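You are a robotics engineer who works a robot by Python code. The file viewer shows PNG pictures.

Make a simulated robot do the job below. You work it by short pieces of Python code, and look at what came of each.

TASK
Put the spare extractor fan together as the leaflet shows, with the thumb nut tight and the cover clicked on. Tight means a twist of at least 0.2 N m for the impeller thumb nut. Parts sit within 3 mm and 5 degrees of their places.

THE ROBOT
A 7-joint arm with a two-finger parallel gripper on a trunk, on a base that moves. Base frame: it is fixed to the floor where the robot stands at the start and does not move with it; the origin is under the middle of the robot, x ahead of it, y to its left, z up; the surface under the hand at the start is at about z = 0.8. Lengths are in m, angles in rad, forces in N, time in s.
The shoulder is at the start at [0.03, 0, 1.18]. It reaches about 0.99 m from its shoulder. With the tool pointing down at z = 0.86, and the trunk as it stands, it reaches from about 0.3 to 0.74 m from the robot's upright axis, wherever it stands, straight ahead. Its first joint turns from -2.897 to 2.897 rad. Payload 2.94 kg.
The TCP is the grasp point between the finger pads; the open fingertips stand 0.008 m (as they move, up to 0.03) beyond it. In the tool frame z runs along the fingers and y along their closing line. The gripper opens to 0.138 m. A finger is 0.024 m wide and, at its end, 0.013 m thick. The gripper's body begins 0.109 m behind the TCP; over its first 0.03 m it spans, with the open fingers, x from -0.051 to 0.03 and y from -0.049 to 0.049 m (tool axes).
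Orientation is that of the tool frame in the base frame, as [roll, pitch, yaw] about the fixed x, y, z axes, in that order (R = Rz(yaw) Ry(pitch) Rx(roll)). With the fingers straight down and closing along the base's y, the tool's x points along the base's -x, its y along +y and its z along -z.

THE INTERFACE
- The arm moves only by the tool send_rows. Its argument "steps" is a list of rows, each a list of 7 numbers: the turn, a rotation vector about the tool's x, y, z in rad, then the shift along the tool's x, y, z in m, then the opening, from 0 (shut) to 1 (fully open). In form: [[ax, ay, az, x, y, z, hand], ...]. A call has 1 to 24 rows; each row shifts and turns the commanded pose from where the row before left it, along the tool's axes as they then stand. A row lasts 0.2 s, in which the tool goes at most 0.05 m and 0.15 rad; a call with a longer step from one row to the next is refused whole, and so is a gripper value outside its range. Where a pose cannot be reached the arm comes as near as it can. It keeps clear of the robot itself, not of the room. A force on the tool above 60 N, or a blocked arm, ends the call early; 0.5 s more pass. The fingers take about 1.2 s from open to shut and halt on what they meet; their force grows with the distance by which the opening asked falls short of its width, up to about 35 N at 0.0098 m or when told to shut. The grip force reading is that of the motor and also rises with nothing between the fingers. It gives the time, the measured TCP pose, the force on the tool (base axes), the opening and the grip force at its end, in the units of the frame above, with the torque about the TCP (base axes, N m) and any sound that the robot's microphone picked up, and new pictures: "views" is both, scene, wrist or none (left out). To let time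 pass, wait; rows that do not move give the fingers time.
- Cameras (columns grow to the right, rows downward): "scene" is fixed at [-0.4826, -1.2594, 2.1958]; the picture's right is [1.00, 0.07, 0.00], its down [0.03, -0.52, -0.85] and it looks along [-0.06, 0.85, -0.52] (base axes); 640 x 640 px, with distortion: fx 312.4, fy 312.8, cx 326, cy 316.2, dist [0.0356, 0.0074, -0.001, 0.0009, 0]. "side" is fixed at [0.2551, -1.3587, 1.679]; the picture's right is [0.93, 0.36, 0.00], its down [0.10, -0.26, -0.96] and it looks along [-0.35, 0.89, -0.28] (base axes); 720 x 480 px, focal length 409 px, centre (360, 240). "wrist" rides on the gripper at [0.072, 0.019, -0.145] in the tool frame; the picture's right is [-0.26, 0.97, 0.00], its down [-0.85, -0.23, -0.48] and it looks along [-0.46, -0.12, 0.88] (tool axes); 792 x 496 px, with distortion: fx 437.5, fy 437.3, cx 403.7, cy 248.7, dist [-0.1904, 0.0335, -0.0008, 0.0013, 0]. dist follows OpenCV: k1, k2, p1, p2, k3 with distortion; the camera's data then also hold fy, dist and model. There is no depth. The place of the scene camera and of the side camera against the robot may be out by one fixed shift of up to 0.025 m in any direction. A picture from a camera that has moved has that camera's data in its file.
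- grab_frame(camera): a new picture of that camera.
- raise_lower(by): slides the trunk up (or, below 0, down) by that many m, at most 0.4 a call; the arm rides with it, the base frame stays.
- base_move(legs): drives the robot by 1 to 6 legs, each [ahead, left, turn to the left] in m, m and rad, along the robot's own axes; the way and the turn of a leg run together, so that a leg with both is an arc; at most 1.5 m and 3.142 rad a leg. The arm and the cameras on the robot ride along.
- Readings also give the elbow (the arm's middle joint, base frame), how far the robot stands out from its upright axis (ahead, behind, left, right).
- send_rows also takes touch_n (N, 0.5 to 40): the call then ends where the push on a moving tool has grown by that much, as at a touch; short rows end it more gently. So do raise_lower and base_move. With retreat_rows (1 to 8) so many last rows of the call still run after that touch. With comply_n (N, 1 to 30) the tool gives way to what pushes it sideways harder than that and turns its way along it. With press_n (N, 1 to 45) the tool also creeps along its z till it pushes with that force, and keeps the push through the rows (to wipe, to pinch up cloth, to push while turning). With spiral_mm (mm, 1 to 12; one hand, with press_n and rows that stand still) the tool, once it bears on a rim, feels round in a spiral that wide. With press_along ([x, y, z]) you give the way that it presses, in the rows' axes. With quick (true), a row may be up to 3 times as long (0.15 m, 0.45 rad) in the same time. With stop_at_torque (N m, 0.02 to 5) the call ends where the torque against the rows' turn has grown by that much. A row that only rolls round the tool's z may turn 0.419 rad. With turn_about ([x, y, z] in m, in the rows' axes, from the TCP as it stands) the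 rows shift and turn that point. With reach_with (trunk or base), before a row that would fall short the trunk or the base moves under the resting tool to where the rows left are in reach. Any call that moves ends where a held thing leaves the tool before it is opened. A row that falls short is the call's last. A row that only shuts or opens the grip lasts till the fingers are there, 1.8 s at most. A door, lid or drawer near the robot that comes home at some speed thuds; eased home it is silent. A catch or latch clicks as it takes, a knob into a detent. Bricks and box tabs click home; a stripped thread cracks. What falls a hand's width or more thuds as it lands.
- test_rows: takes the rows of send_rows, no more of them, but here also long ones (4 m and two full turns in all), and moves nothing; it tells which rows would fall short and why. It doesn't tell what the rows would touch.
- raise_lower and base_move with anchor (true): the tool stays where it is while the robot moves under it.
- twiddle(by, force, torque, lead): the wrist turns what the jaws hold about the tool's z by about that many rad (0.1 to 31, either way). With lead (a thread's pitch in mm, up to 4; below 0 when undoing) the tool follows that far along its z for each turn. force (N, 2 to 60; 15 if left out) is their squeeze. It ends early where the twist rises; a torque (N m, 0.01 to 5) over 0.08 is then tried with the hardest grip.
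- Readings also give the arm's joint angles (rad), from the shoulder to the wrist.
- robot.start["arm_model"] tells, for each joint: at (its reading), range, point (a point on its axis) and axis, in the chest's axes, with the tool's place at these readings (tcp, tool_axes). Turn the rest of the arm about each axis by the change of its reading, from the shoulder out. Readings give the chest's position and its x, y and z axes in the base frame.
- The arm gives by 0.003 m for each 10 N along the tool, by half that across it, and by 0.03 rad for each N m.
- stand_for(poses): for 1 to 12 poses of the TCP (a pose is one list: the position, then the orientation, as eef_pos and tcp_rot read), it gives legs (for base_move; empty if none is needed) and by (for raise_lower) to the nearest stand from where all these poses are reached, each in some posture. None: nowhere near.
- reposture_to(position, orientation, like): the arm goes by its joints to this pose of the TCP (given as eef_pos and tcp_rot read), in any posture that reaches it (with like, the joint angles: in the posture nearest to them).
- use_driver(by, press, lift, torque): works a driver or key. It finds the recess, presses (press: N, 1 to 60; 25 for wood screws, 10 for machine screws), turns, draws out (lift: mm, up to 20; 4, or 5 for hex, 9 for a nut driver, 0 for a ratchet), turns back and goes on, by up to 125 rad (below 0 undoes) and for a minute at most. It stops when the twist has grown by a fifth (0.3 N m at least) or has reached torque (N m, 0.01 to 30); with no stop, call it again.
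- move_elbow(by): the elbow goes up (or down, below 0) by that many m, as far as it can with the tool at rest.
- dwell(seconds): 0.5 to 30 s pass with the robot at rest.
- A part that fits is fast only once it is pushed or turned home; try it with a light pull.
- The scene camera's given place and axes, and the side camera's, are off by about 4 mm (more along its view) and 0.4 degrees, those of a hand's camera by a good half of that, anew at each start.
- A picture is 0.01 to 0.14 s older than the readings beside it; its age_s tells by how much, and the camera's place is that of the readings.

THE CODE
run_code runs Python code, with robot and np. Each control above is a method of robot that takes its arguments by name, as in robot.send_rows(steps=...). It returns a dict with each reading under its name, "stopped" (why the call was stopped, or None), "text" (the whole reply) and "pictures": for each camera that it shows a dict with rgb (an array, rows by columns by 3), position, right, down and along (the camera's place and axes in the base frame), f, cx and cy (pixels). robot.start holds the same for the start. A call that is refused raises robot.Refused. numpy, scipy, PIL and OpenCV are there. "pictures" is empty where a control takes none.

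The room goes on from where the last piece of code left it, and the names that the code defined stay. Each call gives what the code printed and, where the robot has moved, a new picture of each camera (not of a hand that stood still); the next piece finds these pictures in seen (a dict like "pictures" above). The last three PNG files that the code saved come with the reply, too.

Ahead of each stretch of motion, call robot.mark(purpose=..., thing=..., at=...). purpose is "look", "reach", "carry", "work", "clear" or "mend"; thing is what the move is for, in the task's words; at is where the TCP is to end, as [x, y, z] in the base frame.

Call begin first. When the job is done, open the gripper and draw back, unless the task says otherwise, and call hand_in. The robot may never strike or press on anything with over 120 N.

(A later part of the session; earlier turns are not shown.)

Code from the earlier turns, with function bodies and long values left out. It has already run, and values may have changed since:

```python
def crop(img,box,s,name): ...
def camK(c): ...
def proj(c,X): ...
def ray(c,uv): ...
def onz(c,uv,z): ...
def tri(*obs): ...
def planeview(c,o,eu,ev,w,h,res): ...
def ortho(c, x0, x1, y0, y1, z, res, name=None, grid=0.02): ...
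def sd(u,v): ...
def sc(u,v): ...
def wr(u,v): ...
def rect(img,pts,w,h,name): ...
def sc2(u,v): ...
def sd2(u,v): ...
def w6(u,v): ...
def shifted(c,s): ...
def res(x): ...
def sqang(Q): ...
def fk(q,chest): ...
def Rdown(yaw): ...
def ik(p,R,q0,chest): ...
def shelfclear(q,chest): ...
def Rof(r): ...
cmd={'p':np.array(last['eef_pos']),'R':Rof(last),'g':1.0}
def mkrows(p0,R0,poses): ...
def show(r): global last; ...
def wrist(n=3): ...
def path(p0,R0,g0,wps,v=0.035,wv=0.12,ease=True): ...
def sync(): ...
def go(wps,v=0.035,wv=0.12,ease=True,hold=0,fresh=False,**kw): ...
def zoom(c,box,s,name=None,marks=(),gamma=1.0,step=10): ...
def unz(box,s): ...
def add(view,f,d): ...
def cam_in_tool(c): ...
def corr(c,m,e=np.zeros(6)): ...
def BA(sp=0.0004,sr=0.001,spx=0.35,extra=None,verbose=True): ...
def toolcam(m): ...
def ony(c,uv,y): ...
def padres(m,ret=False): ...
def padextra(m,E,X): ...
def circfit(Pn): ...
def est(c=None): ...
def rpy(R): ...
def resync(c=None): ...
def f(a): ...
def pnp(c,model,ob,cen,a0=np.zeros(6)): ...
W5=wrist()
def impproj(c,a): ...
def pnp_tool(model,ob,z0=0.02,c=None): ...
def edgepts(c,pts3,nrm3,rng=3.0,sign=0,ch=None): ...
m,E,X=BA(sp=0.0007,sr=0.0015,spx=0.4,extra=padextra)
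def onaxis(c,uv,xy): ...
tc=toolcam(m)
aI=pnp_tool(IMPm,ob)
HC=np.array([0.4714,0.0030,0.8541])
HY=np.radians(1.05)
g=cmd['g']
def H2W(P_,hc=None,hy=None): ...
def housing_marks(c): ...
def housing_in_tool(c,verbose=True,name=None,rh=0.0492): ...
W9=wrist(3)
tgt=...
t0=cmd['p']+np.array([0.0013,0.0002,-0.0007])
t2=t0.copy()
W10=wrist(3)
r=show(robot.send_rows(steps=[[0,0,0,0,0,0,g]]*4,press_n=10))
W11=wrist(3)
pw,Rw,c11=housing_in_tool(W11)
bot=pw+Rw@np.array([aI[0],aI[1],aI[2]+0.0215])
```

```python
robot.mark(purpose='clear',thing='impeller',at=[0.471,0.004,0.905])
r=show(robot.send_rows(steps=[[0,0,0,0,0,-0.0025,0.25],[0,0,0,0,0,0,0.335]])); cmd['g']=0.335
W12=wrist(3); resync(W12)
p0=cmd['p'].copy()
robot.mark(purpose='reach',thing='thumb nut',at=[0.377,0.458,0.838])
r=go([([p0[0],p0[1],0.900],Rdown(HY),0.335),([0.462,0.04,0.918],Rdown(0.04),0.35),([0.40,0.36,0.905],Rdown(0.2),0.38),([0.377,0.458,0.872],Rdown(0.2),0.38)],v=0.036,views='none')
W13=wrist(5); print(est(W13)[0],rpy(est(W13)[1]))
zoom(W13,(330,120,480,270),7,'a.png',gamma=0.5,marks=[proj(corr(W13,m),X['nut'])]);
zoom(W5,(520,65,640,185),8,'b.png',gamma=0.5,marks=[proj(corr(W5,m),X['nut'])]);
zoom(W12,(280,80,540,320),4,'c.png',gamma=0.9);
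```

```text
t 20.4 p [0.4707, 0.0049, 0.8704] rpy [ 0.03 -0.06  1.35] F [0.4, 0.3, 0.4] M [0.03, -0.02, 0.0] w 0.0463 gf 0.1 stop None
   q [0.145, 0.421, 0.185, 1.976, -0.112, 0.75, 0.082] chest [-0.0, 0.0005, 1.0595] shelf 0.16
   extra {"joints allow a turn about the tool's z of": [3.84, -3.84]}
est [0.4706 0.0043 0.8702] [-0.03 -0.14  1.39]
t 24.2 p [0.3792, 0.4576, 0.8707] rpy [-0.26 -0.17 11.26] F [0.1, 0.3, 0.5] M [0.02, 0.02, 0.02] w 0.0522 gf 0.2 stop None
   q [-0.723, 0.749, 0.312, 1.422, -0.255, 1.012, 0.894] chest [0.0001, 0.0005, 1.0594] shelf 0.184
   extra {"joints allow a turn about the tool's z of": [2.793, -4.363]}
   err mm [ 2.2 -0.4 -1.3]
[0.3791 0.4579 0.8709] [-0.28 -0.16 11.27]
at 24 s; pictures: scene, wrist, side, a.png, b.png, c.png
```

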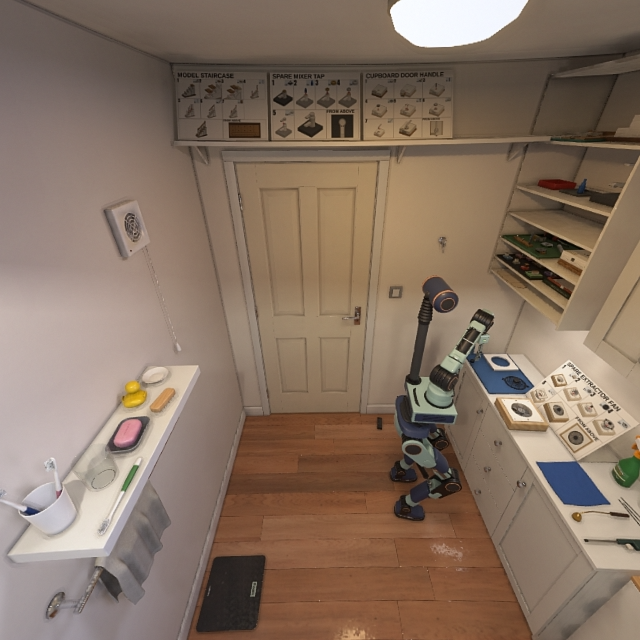

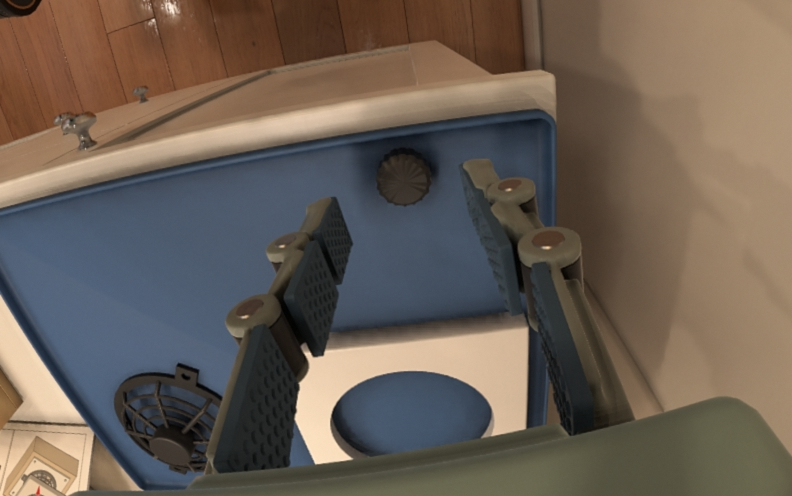

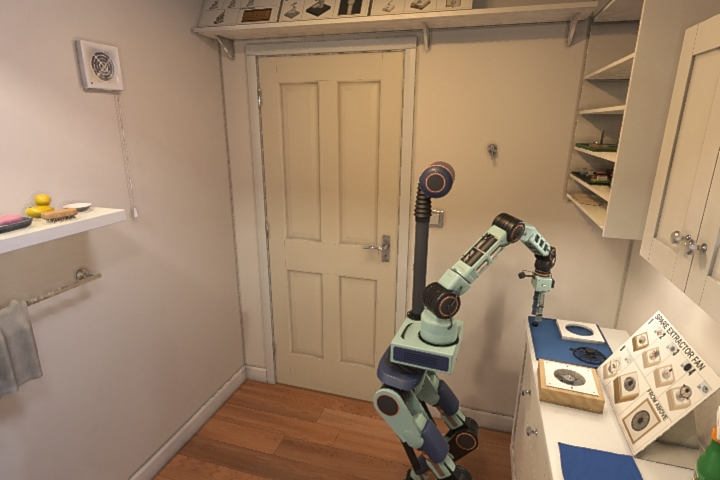

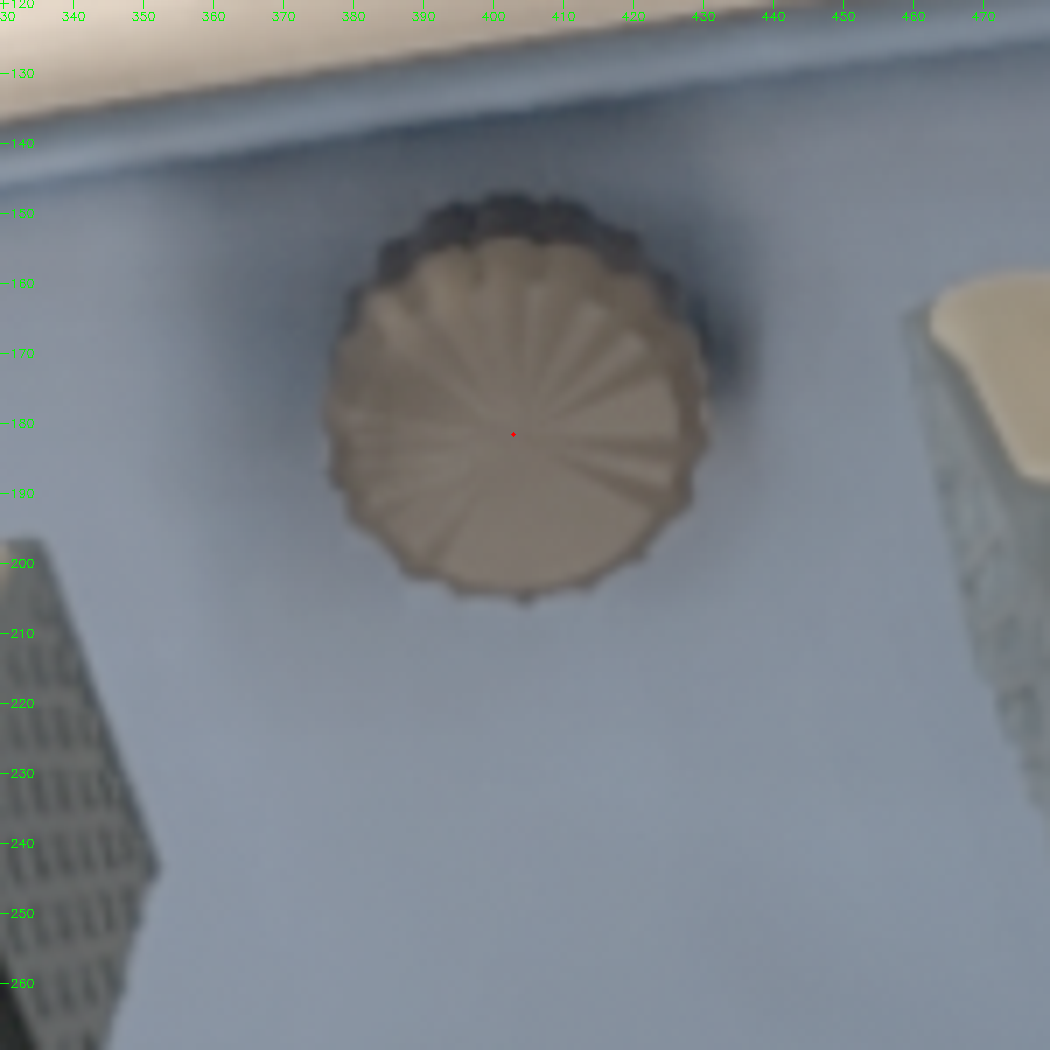

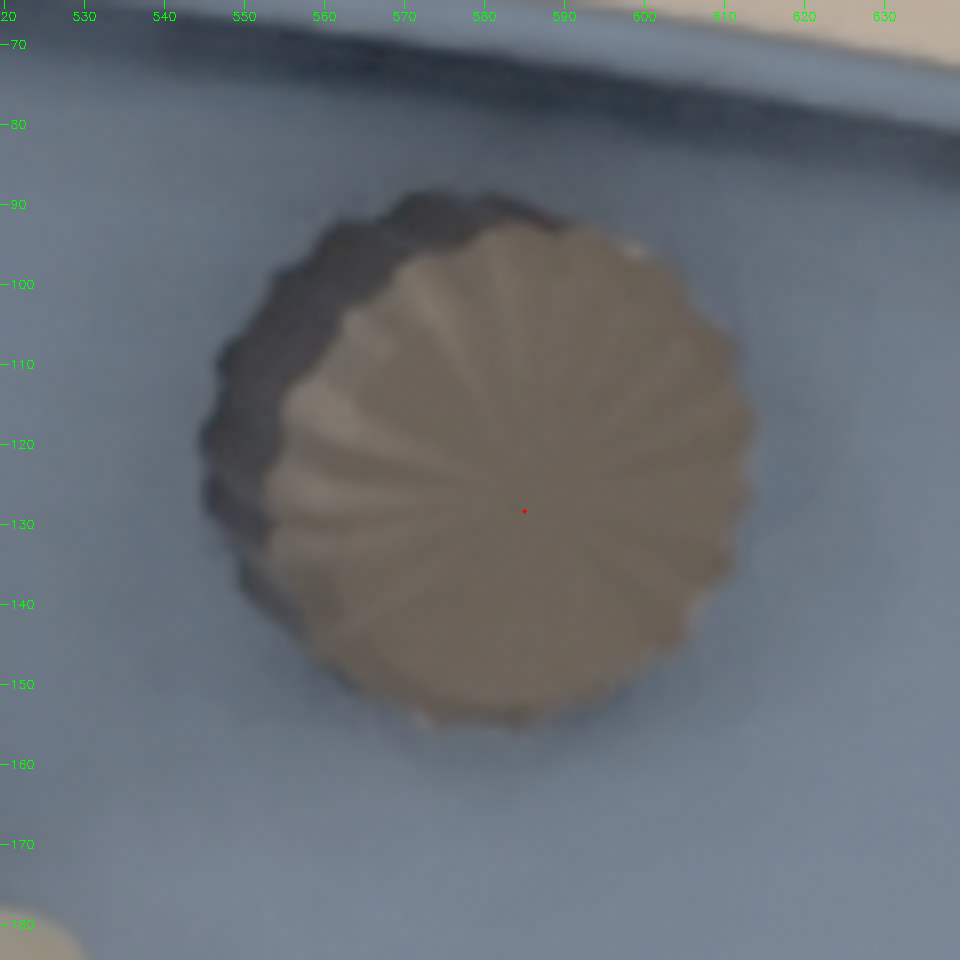

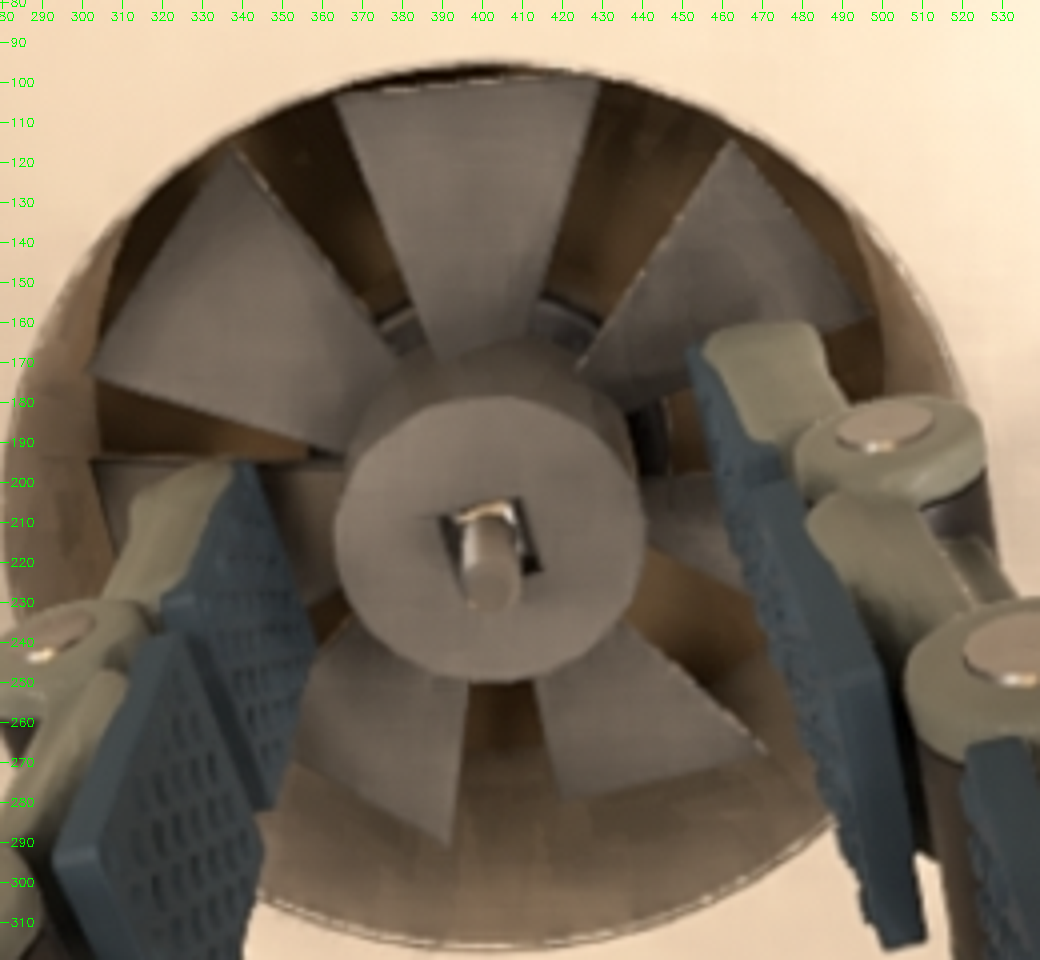

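```python
r=go([([0.3768,0.4583,0.855],Rdown(0.2),0.35),([0.3768,0.4583,0.8377],Rdown(0.2),0.31)],v=0.010,views='none',touch_n=4)
W14=wrist(5); print(est(W14)[0],rpy(est(W14)[1]))
def circ(c,cen,rad,n=24): return list(proj(c,np.array(cen)+rad*np.c_[np.cos(np.arange(n)*2*np.pi/n),np.sin(np.arange(n)*2*np.pi/n),np.zeros(n)]))
c14=corr(W14,m)
zoom(W14,(330,140,480,290),7,'a.png',gamma=0.5,marks=[proj(c14,X['nut'])]+circ(c14,X['nut']-[0,0,0.002],0.013)+circ(c14,X['nut']-[0,0,0.014],0.013)+[proj(tc,np.array([0,0,0.0187]))]);
print(proj(tc,np.array([0,0,0.0187])),proj(c14,X['nut']))
```

```text
t 26.2 p [0.3776, 0.458, 0.8367] rpy [-0.15 -0.17 11.26] F [-0.6, 0.1, -0.6] M [0.02, -0.01, 0.02] w 0.0432 gf 0.4 stop None
   q [-0.73, 0.796, 0.297, 1.443, -0.265, 0.944, 0.902] chest [-0.0, 0.0005, 1.0594] shelf 0.198
   extra {"joints allow a turn about the tool's z of": [2.793, -4.363]}
   err mm [ 0.8 -0.3 -1. ]
[0.3783 0.4584 0.8368] [-0.16 -0.16 11.29]
[403.2668 215.031 ] [401.0259 210.3028]
at 26 s; pictures: scene, wrist, side, a.png
```

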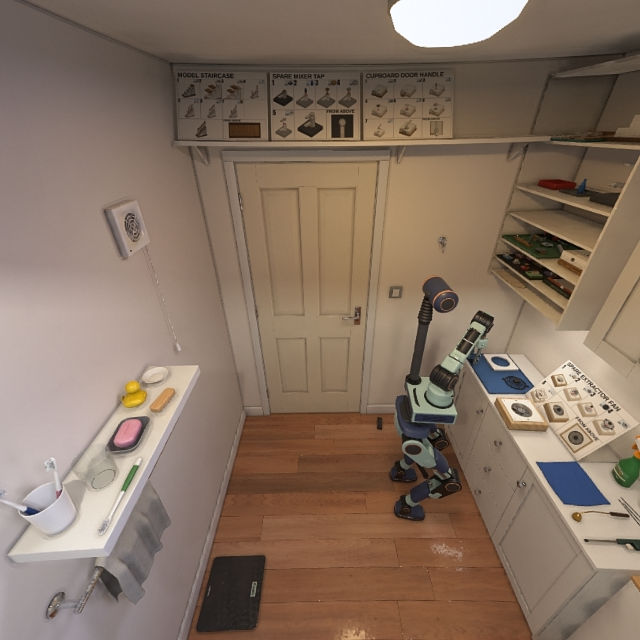

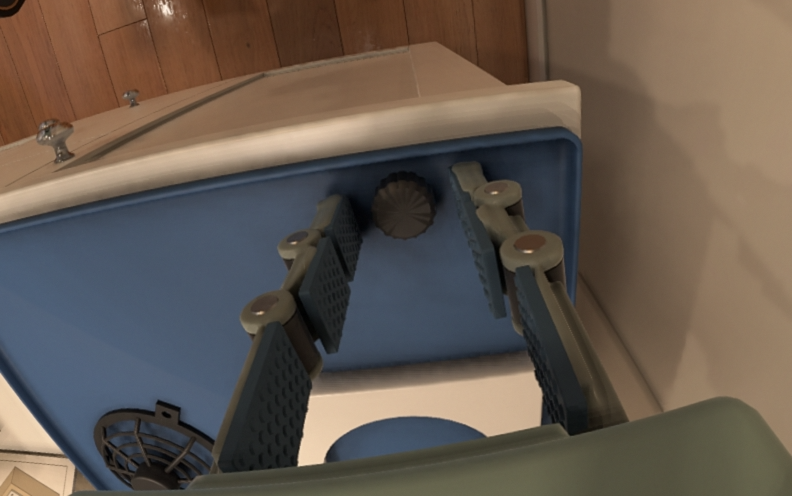

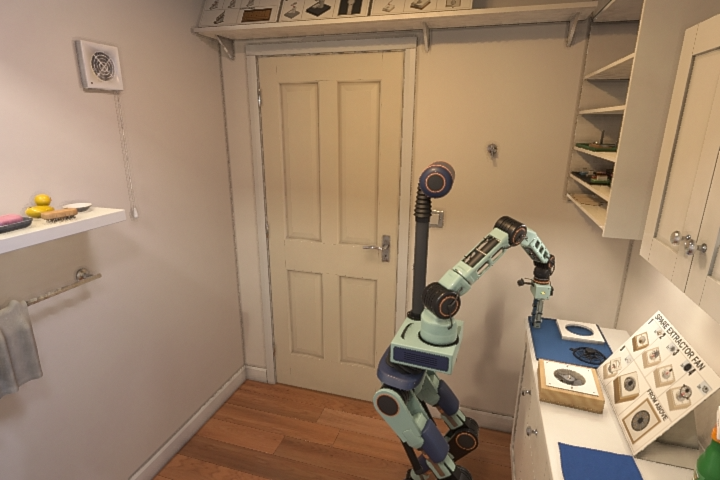

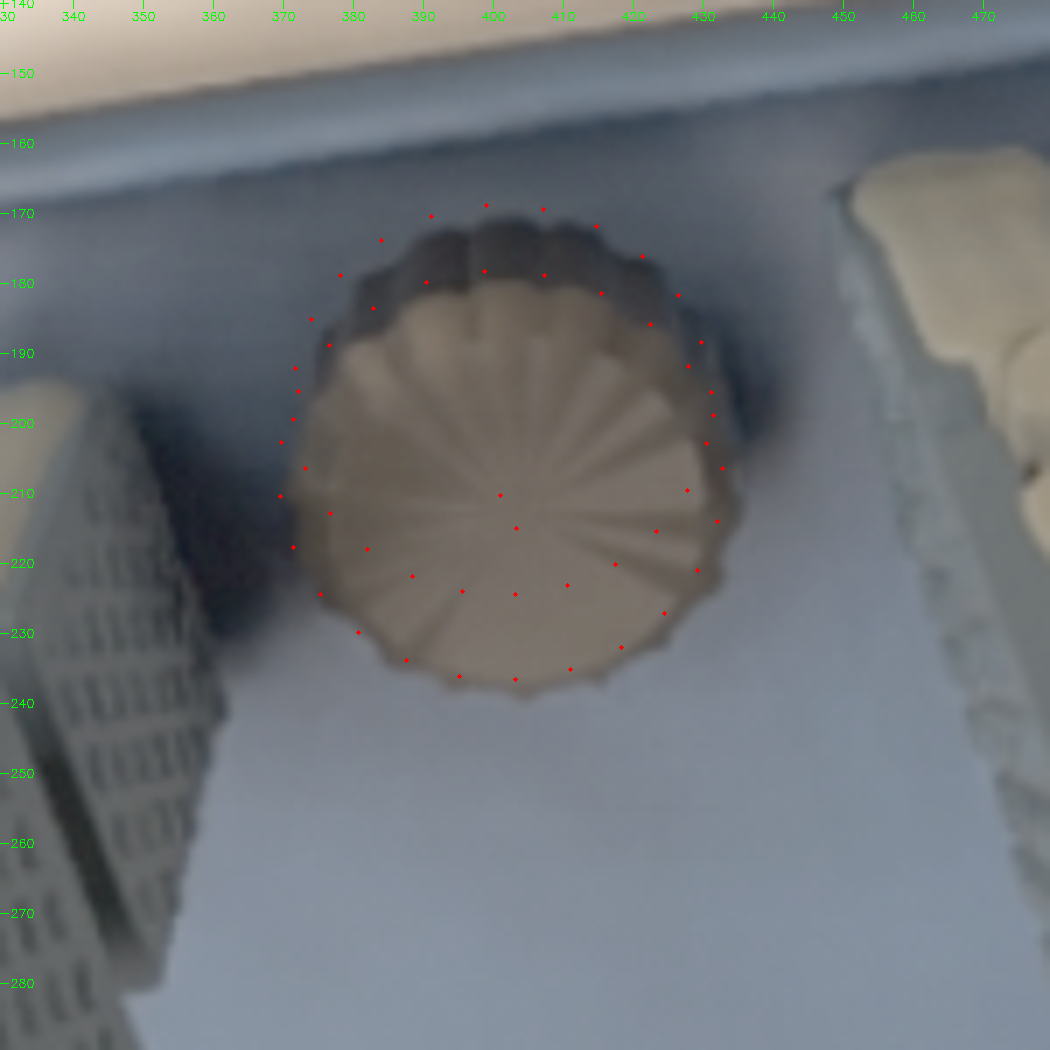

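```python
pg=cmd['p']+cmd['R']@np.array([0.001,0,0])
rows=mkrows(cmd['p'],cmd['R'],[(pg,cmd['R'],0.26),(pg,cmd['R'],0.09)])
r=show(robot.send_rows(steps=rows)); cmd['p']=pg; cmd['g']=0.09
W15=wrist(5); print(est(W15)[0],rpy(est(W15)[1]))
def circT(cen,rad,n=24): return circ(tc,cen,rad,n)
zoom(W15,(330,140,480,290),7,'a.png',gamma=0.5,marks=[proj(tc,np.array([0,0,0.019]))]+circT([0,0,0.021],0.013)+circT([0,0,0.033],0.013));
```

```text
t 27.6 p [0.3776, 0.4585, 0.8369] rpy [-0.15 -0.17 11.26] F [-0.5, -0.7, 0.2] M [-0.01, 0.03, 0.04] w 0.0267 gf 34.7 stop None
   q [-0.731, 0.794, 0.297, 1.447, -0.265, 0.941, 0.906] chest [-0.0, 0.0005, 1.0594] shelf 0.199
   extra {"joints allow a turn about the tool's z of": [2.793, -4.363]}
[0.3774 0.4583 0.8366] [-0.19 -0.11 11.32]
at 28 s; pictures: scene, wrist, side, a.png
```

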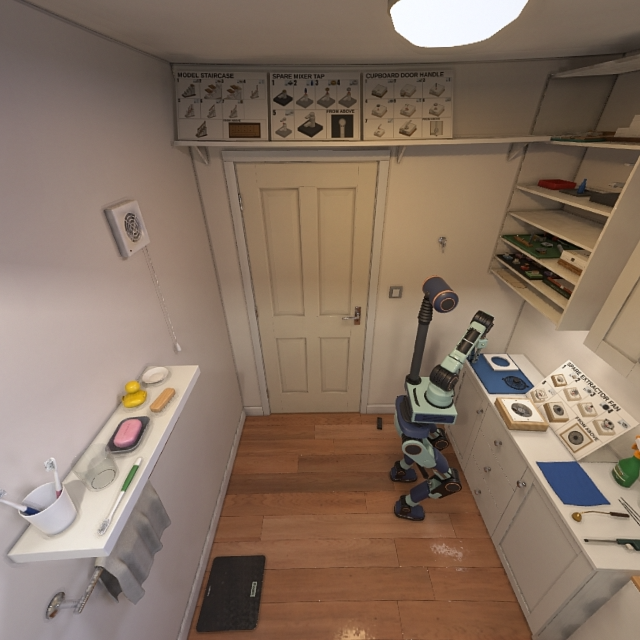

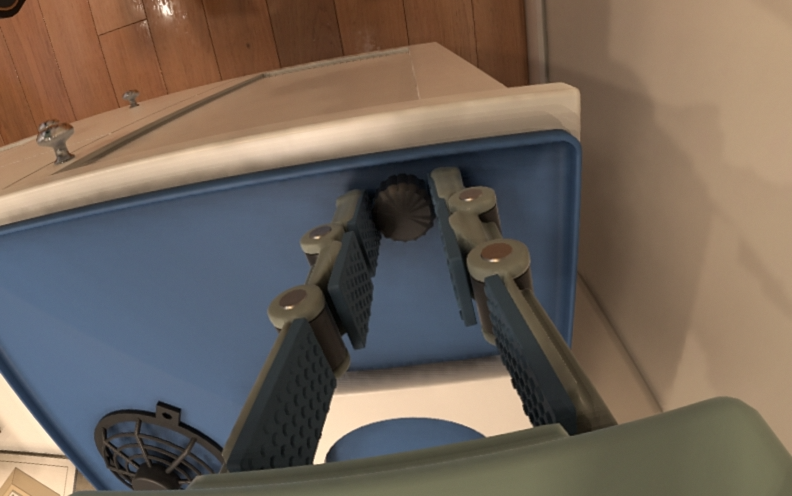

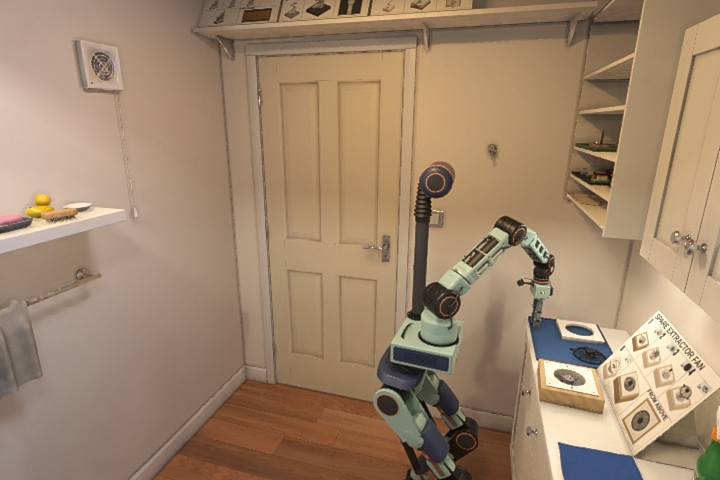

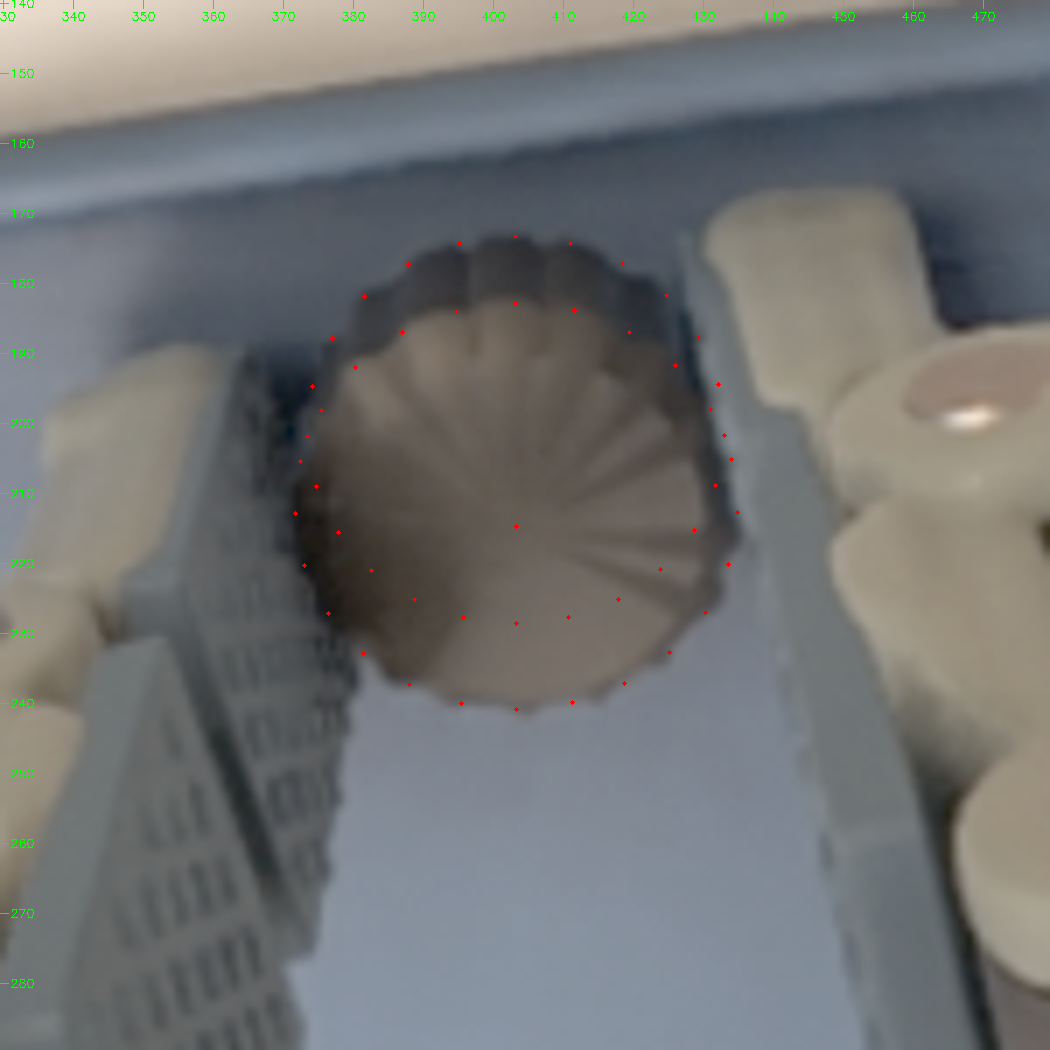

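```python
robot.mark(purpose='carry',thing='thumb nut',at=[0.4714,0.003,0.892])
p0=cmd['p'].copy(); g=cmd['g']; RN=Rdown(0.2)
r=go([([p0[0],p0[1]-0.003,0.865],RN,g),([0.39,0.41,0.90],RN,g),([0.462,0.07,0.922],RN,g),([0.4714,0.010,0.916],RN,g),([0.4718,0.004,0.908],RN,g),([0.4718,0.004,0.899],RN,g)],v=0.034,views='none')
W16=wrist(4); print(est(W16)[0],rpy(est(W16)[1]))
pw,Rw,c16=housing_in_tool(W16,name='b.png')
nb=pw+Rw@np.array([0,0,0.033]); print('nut bottom - shaft',(nb-HC)*1000)
zoom(W16,(330,140,480,290),7,'a.png',gamma=0.6,marks=[proj(tc,np.array([0,0,0.019]))]+circT([0,0,0.021],0.013)+circT([0,0,0.033],0.013));
```

```text
t 31.7 p [0.4709, 0.0048, 0.8976] rpy [-0.15 -0.17 11.26] F [-0.2, 0.4, 0.3] M [0.02, -0.02, -0.01] w 0.0267 gf 34.8 stop None
   q [0.162, 0.374, 0.206, 1.953, -0.105, 0.822, -0.096] chest [-0.0001, 0.0005, 1.0594] shelf 0.146
   extra {"joints allow a turn about the tool's z of": [4.014, -3.665]}
   err mm [-0.9  0.8 -1.4]
[0.4713 0.0038 0.8982] [-0.17 -0.18 11.24]
n 116 rms px 0.1 e [-0.0912 -1.8998  1.5741  1.8491 -1.2146  1.2992] tool [0.471  0.003  0.8966] [-0.19 -0.31 11.32]
nut bottom - shaft [-0.1736 -0.0537  9.4715]
at 32 s; pictures: scene, wrist, side, b.png, a.png
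```

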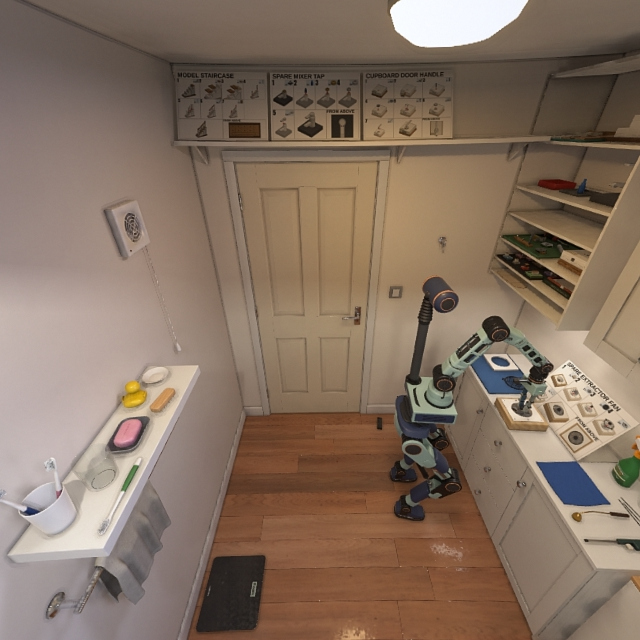

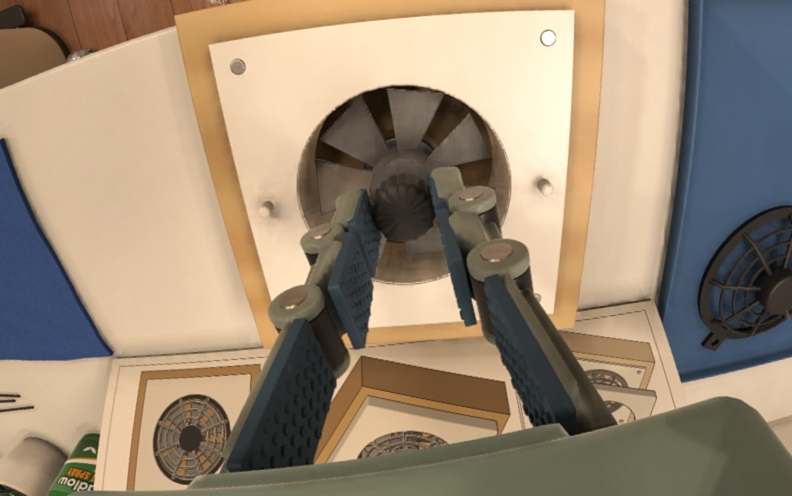

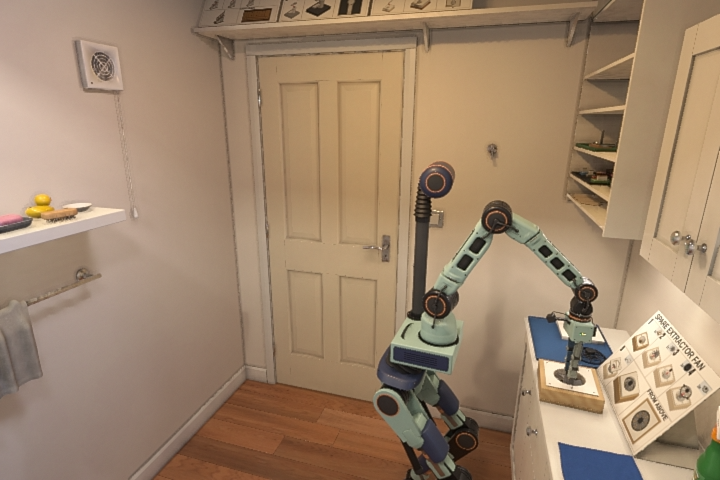

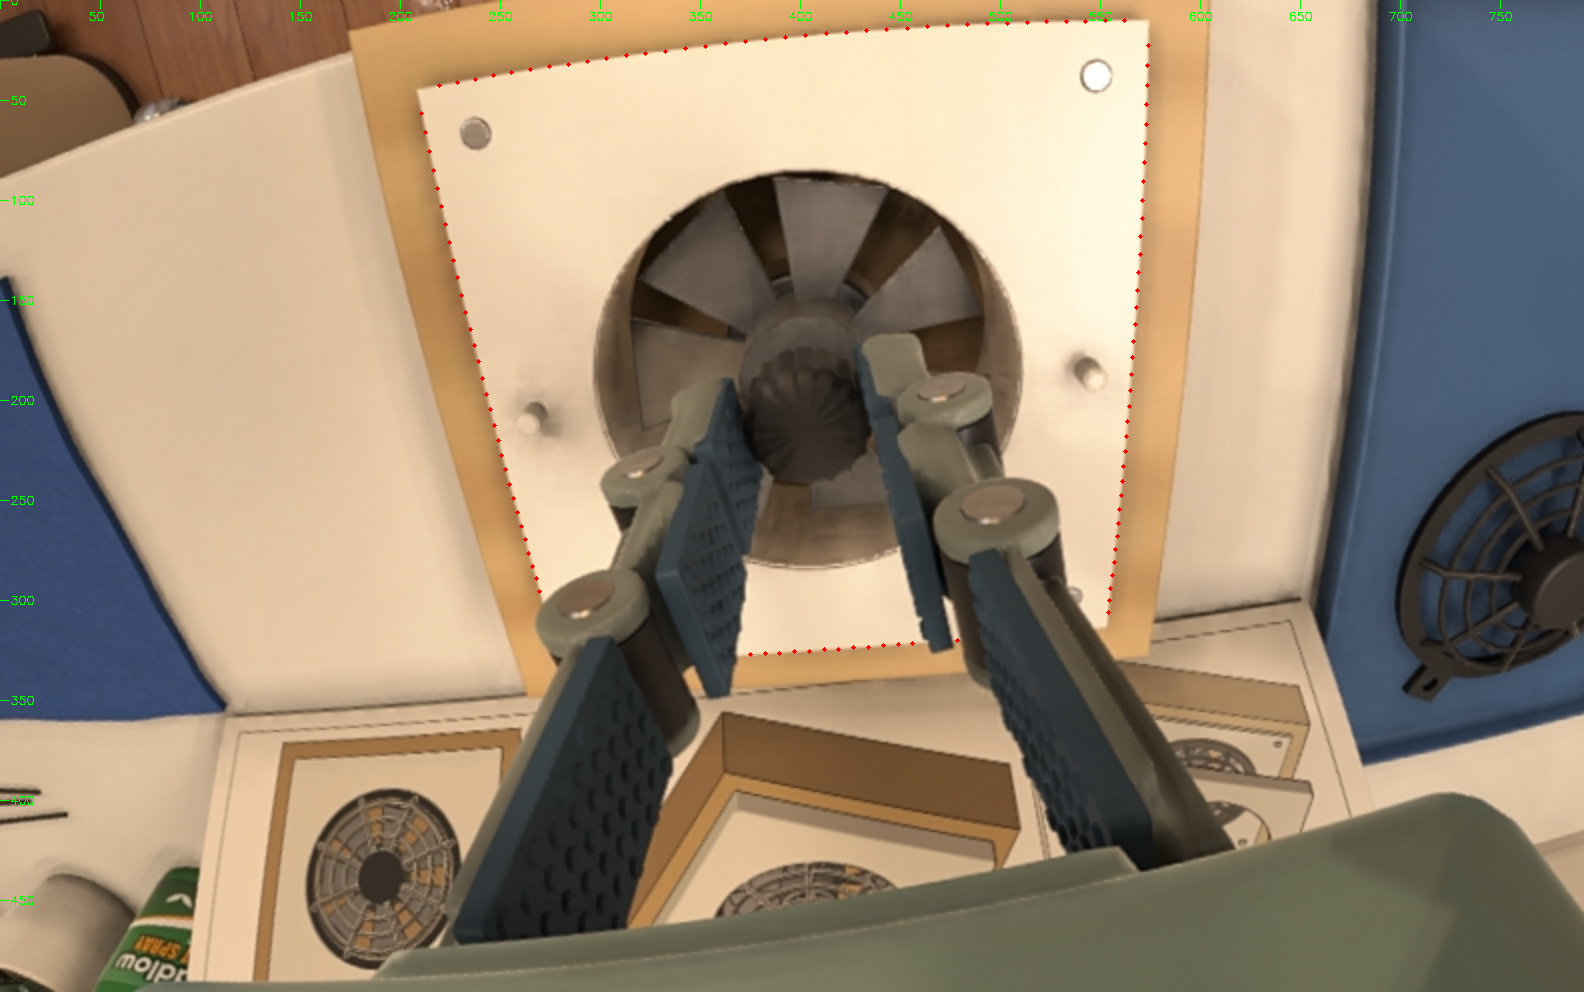

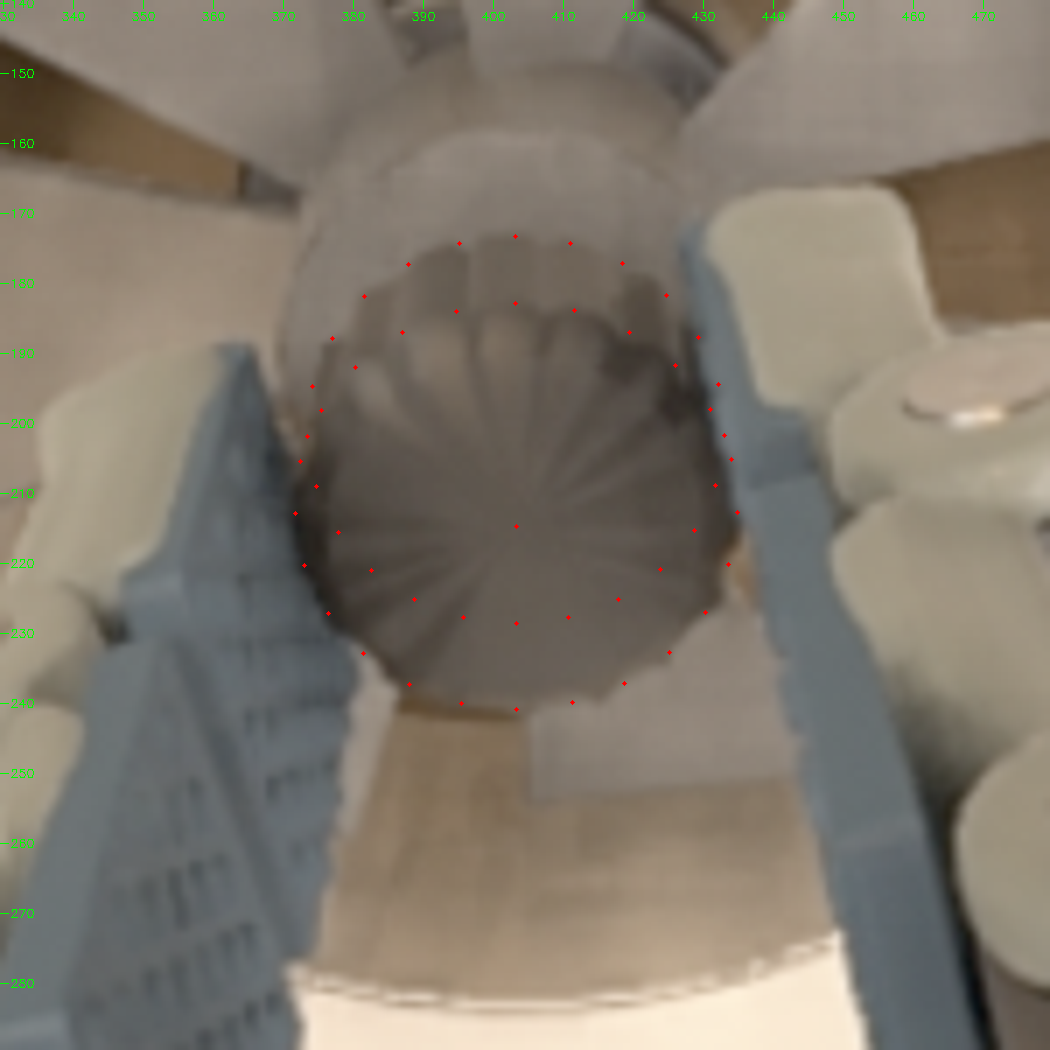

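```python
t2=cmd['p']+np.array([0.0002,0,-0.015])
r=go([(t2,RN,g)],v=0.0015,ease=False,views='none',touch_n=3)
W17=wrist(3)
pw,Rw,c17=housing_in_tool(W17)
nb=pw+Rw@np.array([0,0,0.033]); print('nut bottom - shaft',(nb-HC)*1000)
zoom(W17,(330,140,480,290),7,'a.png',gamma=0.6,marks=[proj(tc,np.array([0,0,0.019]))]+circT([0,0,0.021],0.013)+circT([0,0,0.033],0.013));
```

```text
t 33.1 p [0.4717, 0.0036, 0.8949] rpy [-0.15 -0.17 11.26] F [-0.8, -0.3, 0.6] M [0.0, 0.01, 0.01] w 0.0267 gf 34.5 stop stopped in row 5: the force on the tool changed by as much as was asked; the commanded pose now lies on the row's line, as far along as the tool got
   q [0.162, 0.38, 0.204, 1.953, -0.108, 0.817, -0.094] chest [-0.0, 0.0005, 1.0594] shelf 0.147
   extra {"joints allow a turn about the tool's z of": [4.014, -3.665], 'stopped in row 5': "the force on the tool changed by as much as was asked; the commanded pose now lies on the row's line, as far along as the tool got"}
n 115 rms px 0.11 e [-0.4727 -0.8547  1.9689  3.2978 -0.294   0.6112] tool [0.472  0.0032 0.8942] [-0.23 -0.28 11.35]
nut bottom - shaft [0.7591 0.1083 7.107 ]
at 33 s; pictures: scene, wrist, side, a.png
```

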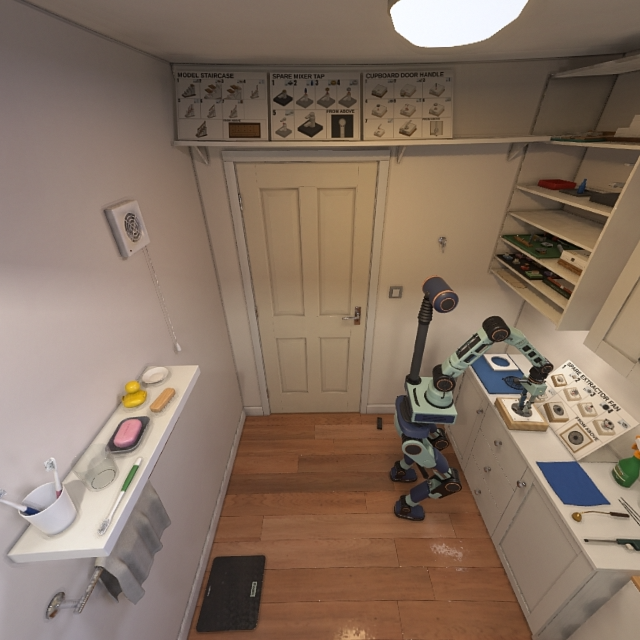

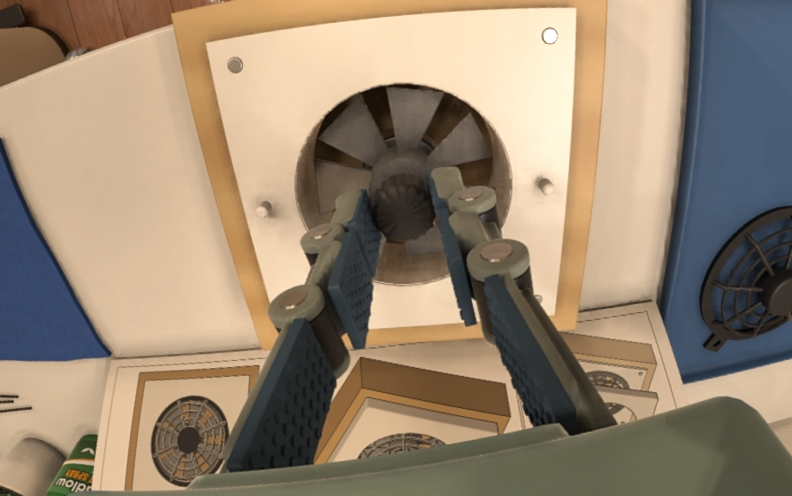

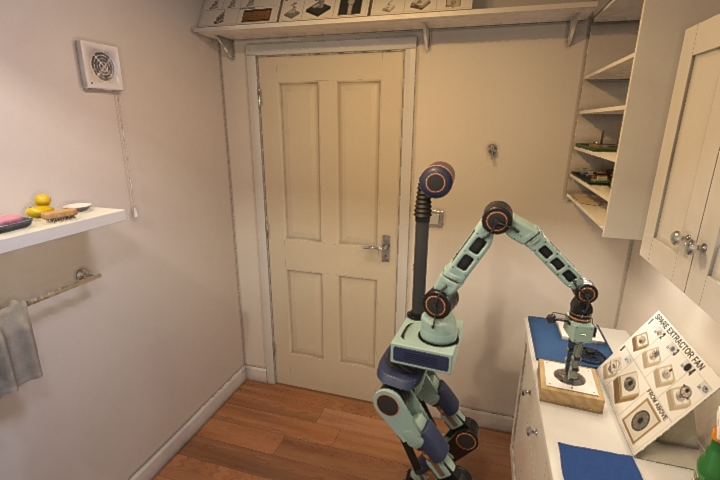

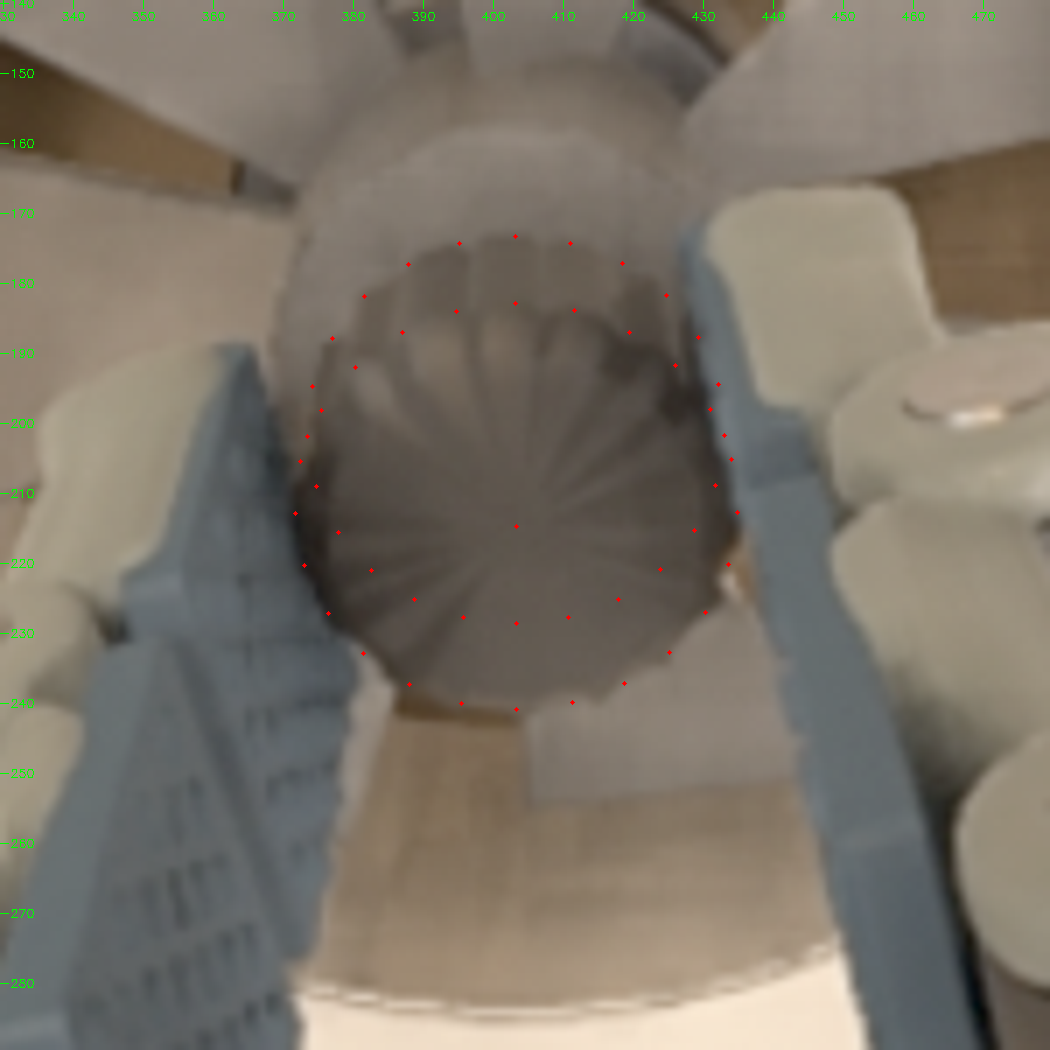

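```python
robot.mark(purpose='work',thing='thumb nut',at=[0.4714,0.003,0.884])
r=show(robot.send_rows(steps=[[0,0,0,0.0006,0,0,g]]+[[0,0,0,0,0,0,g]]*3,press_n=5)); sync()
W18=wrist(3)
pw,Rw,c18=housing_in_tool(W18)
nb=pw+Rw@np.array([0,0,0.033]); print('nut bottom - shaft',(nb-HC)*1000)
```

```text
t 34.2 p [0.471, 0.0032, 0.8902] rpy [-0.15 -0.17 11.26] F [0.7, -0.3, -0.4] M [-0.01, -0.02, 0.04] w 0.0267 gf 35.1 stop None
   q [0.161, 0.387, 0.202, 1.96, -0.11, 0.803, -0.093] chest [0.0001, 0.0005, 1.0594] shelf 0.151
   extra {'mean force': [0.0, 0.01, -0.3], "joints allow a turn about the tool's z of": [4.014, -3.665]}
n 116 rms px 0.1 e [-0.1458 -0.4821  0.6732  3.5049 -1.2773  2.7424] tool [0.4712 0.0031 0.8888] [-0.21 -0.31 11.32]
nut bottom - shaft [0.0452 0.005  1.7441]
at 34 s; pictures: scene, wrist, side
```

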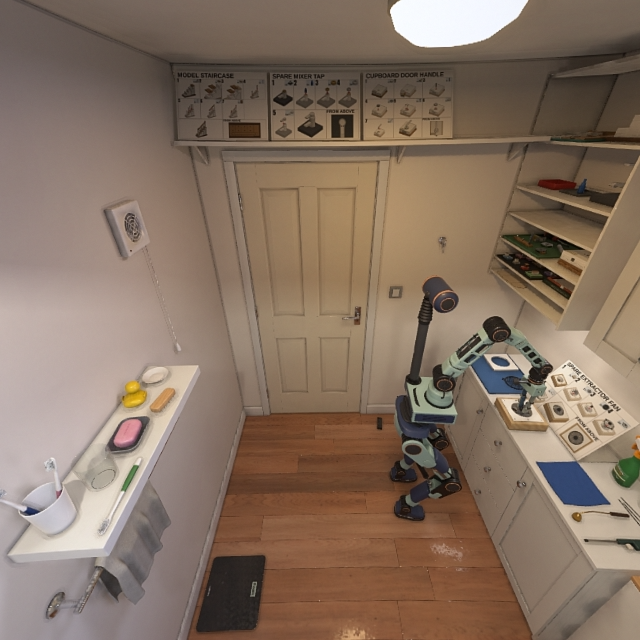

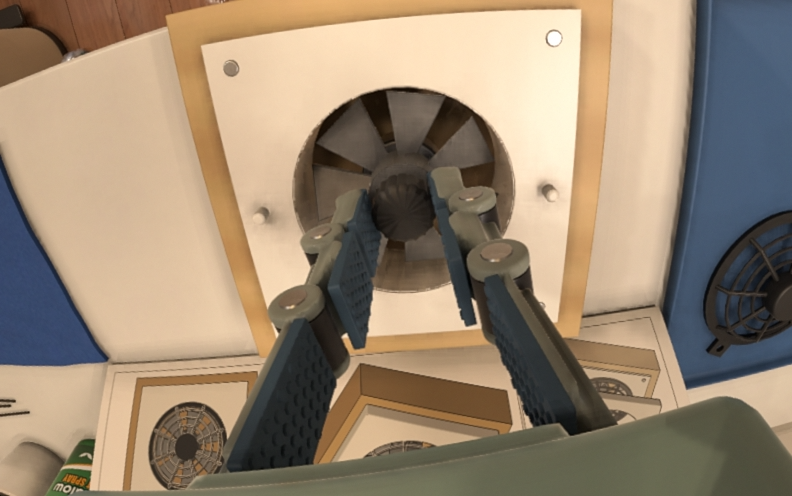

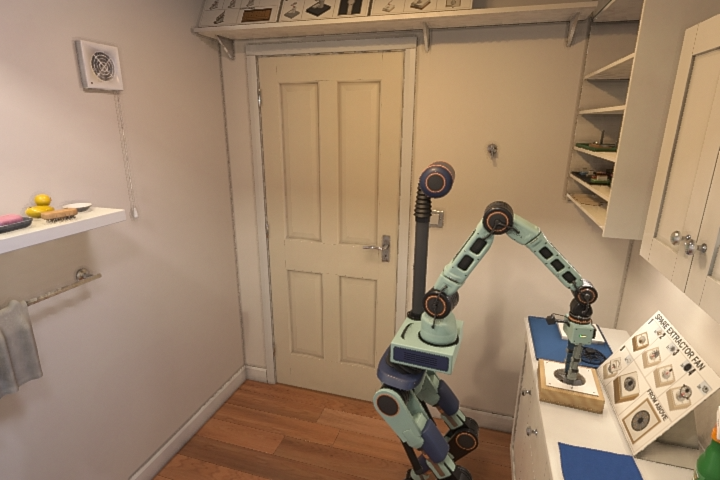

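```python
r=show(robot.send_rows(steps=[[0,0,0,0,0,0,g]]*5,press_n=5)); sync()
W19=wrist(3)
pw,Rw,c19=housing_in_tool(W19)
nb=pw+Rw@np.array([0,0,0.033]); print('nut bottom - shaft',(nb-HC)*1000)
zoom(W19,(330,140,480,290),7,'a.png',gamma=0.6,marks=[proj(tc,np.array([0,0,0.019]))]+circT([0,0,0.021],0.013)+circT([0,0,0.033],0.013));
```

```text
t 35.3 p [0.4717, 0.003, 0.8887] rpy [-0.09 -0.11 11.26] F [-1.8, -0.5, 4.6] M [0.02, 0.05, 0.07] w 0.0267 gf 34.9 stop None
   q [0.161, 0.389, 0.202, 1.962, -0.11, 0.798, -0.094] chest [-0.0003, 0.0005, 1.0594] shelf 0.152
   extra {'mean force': [-0.69, 0.03, 3.54], "joints allow a turn about the tool's z of": [4.014, -3.665]}
n 118 rms px 0.09 e [-1.3817 -0.3488  1.3925  2.1843 -0.3858  1.0955] tool [0.4708 0.0031 0.8874] [-0.14 -0.36 11.34]
nut bottom - shaft [-0.3596  0.0198  0.3209]
at 35 s; pictures: scene, wrist, side, a.png
```

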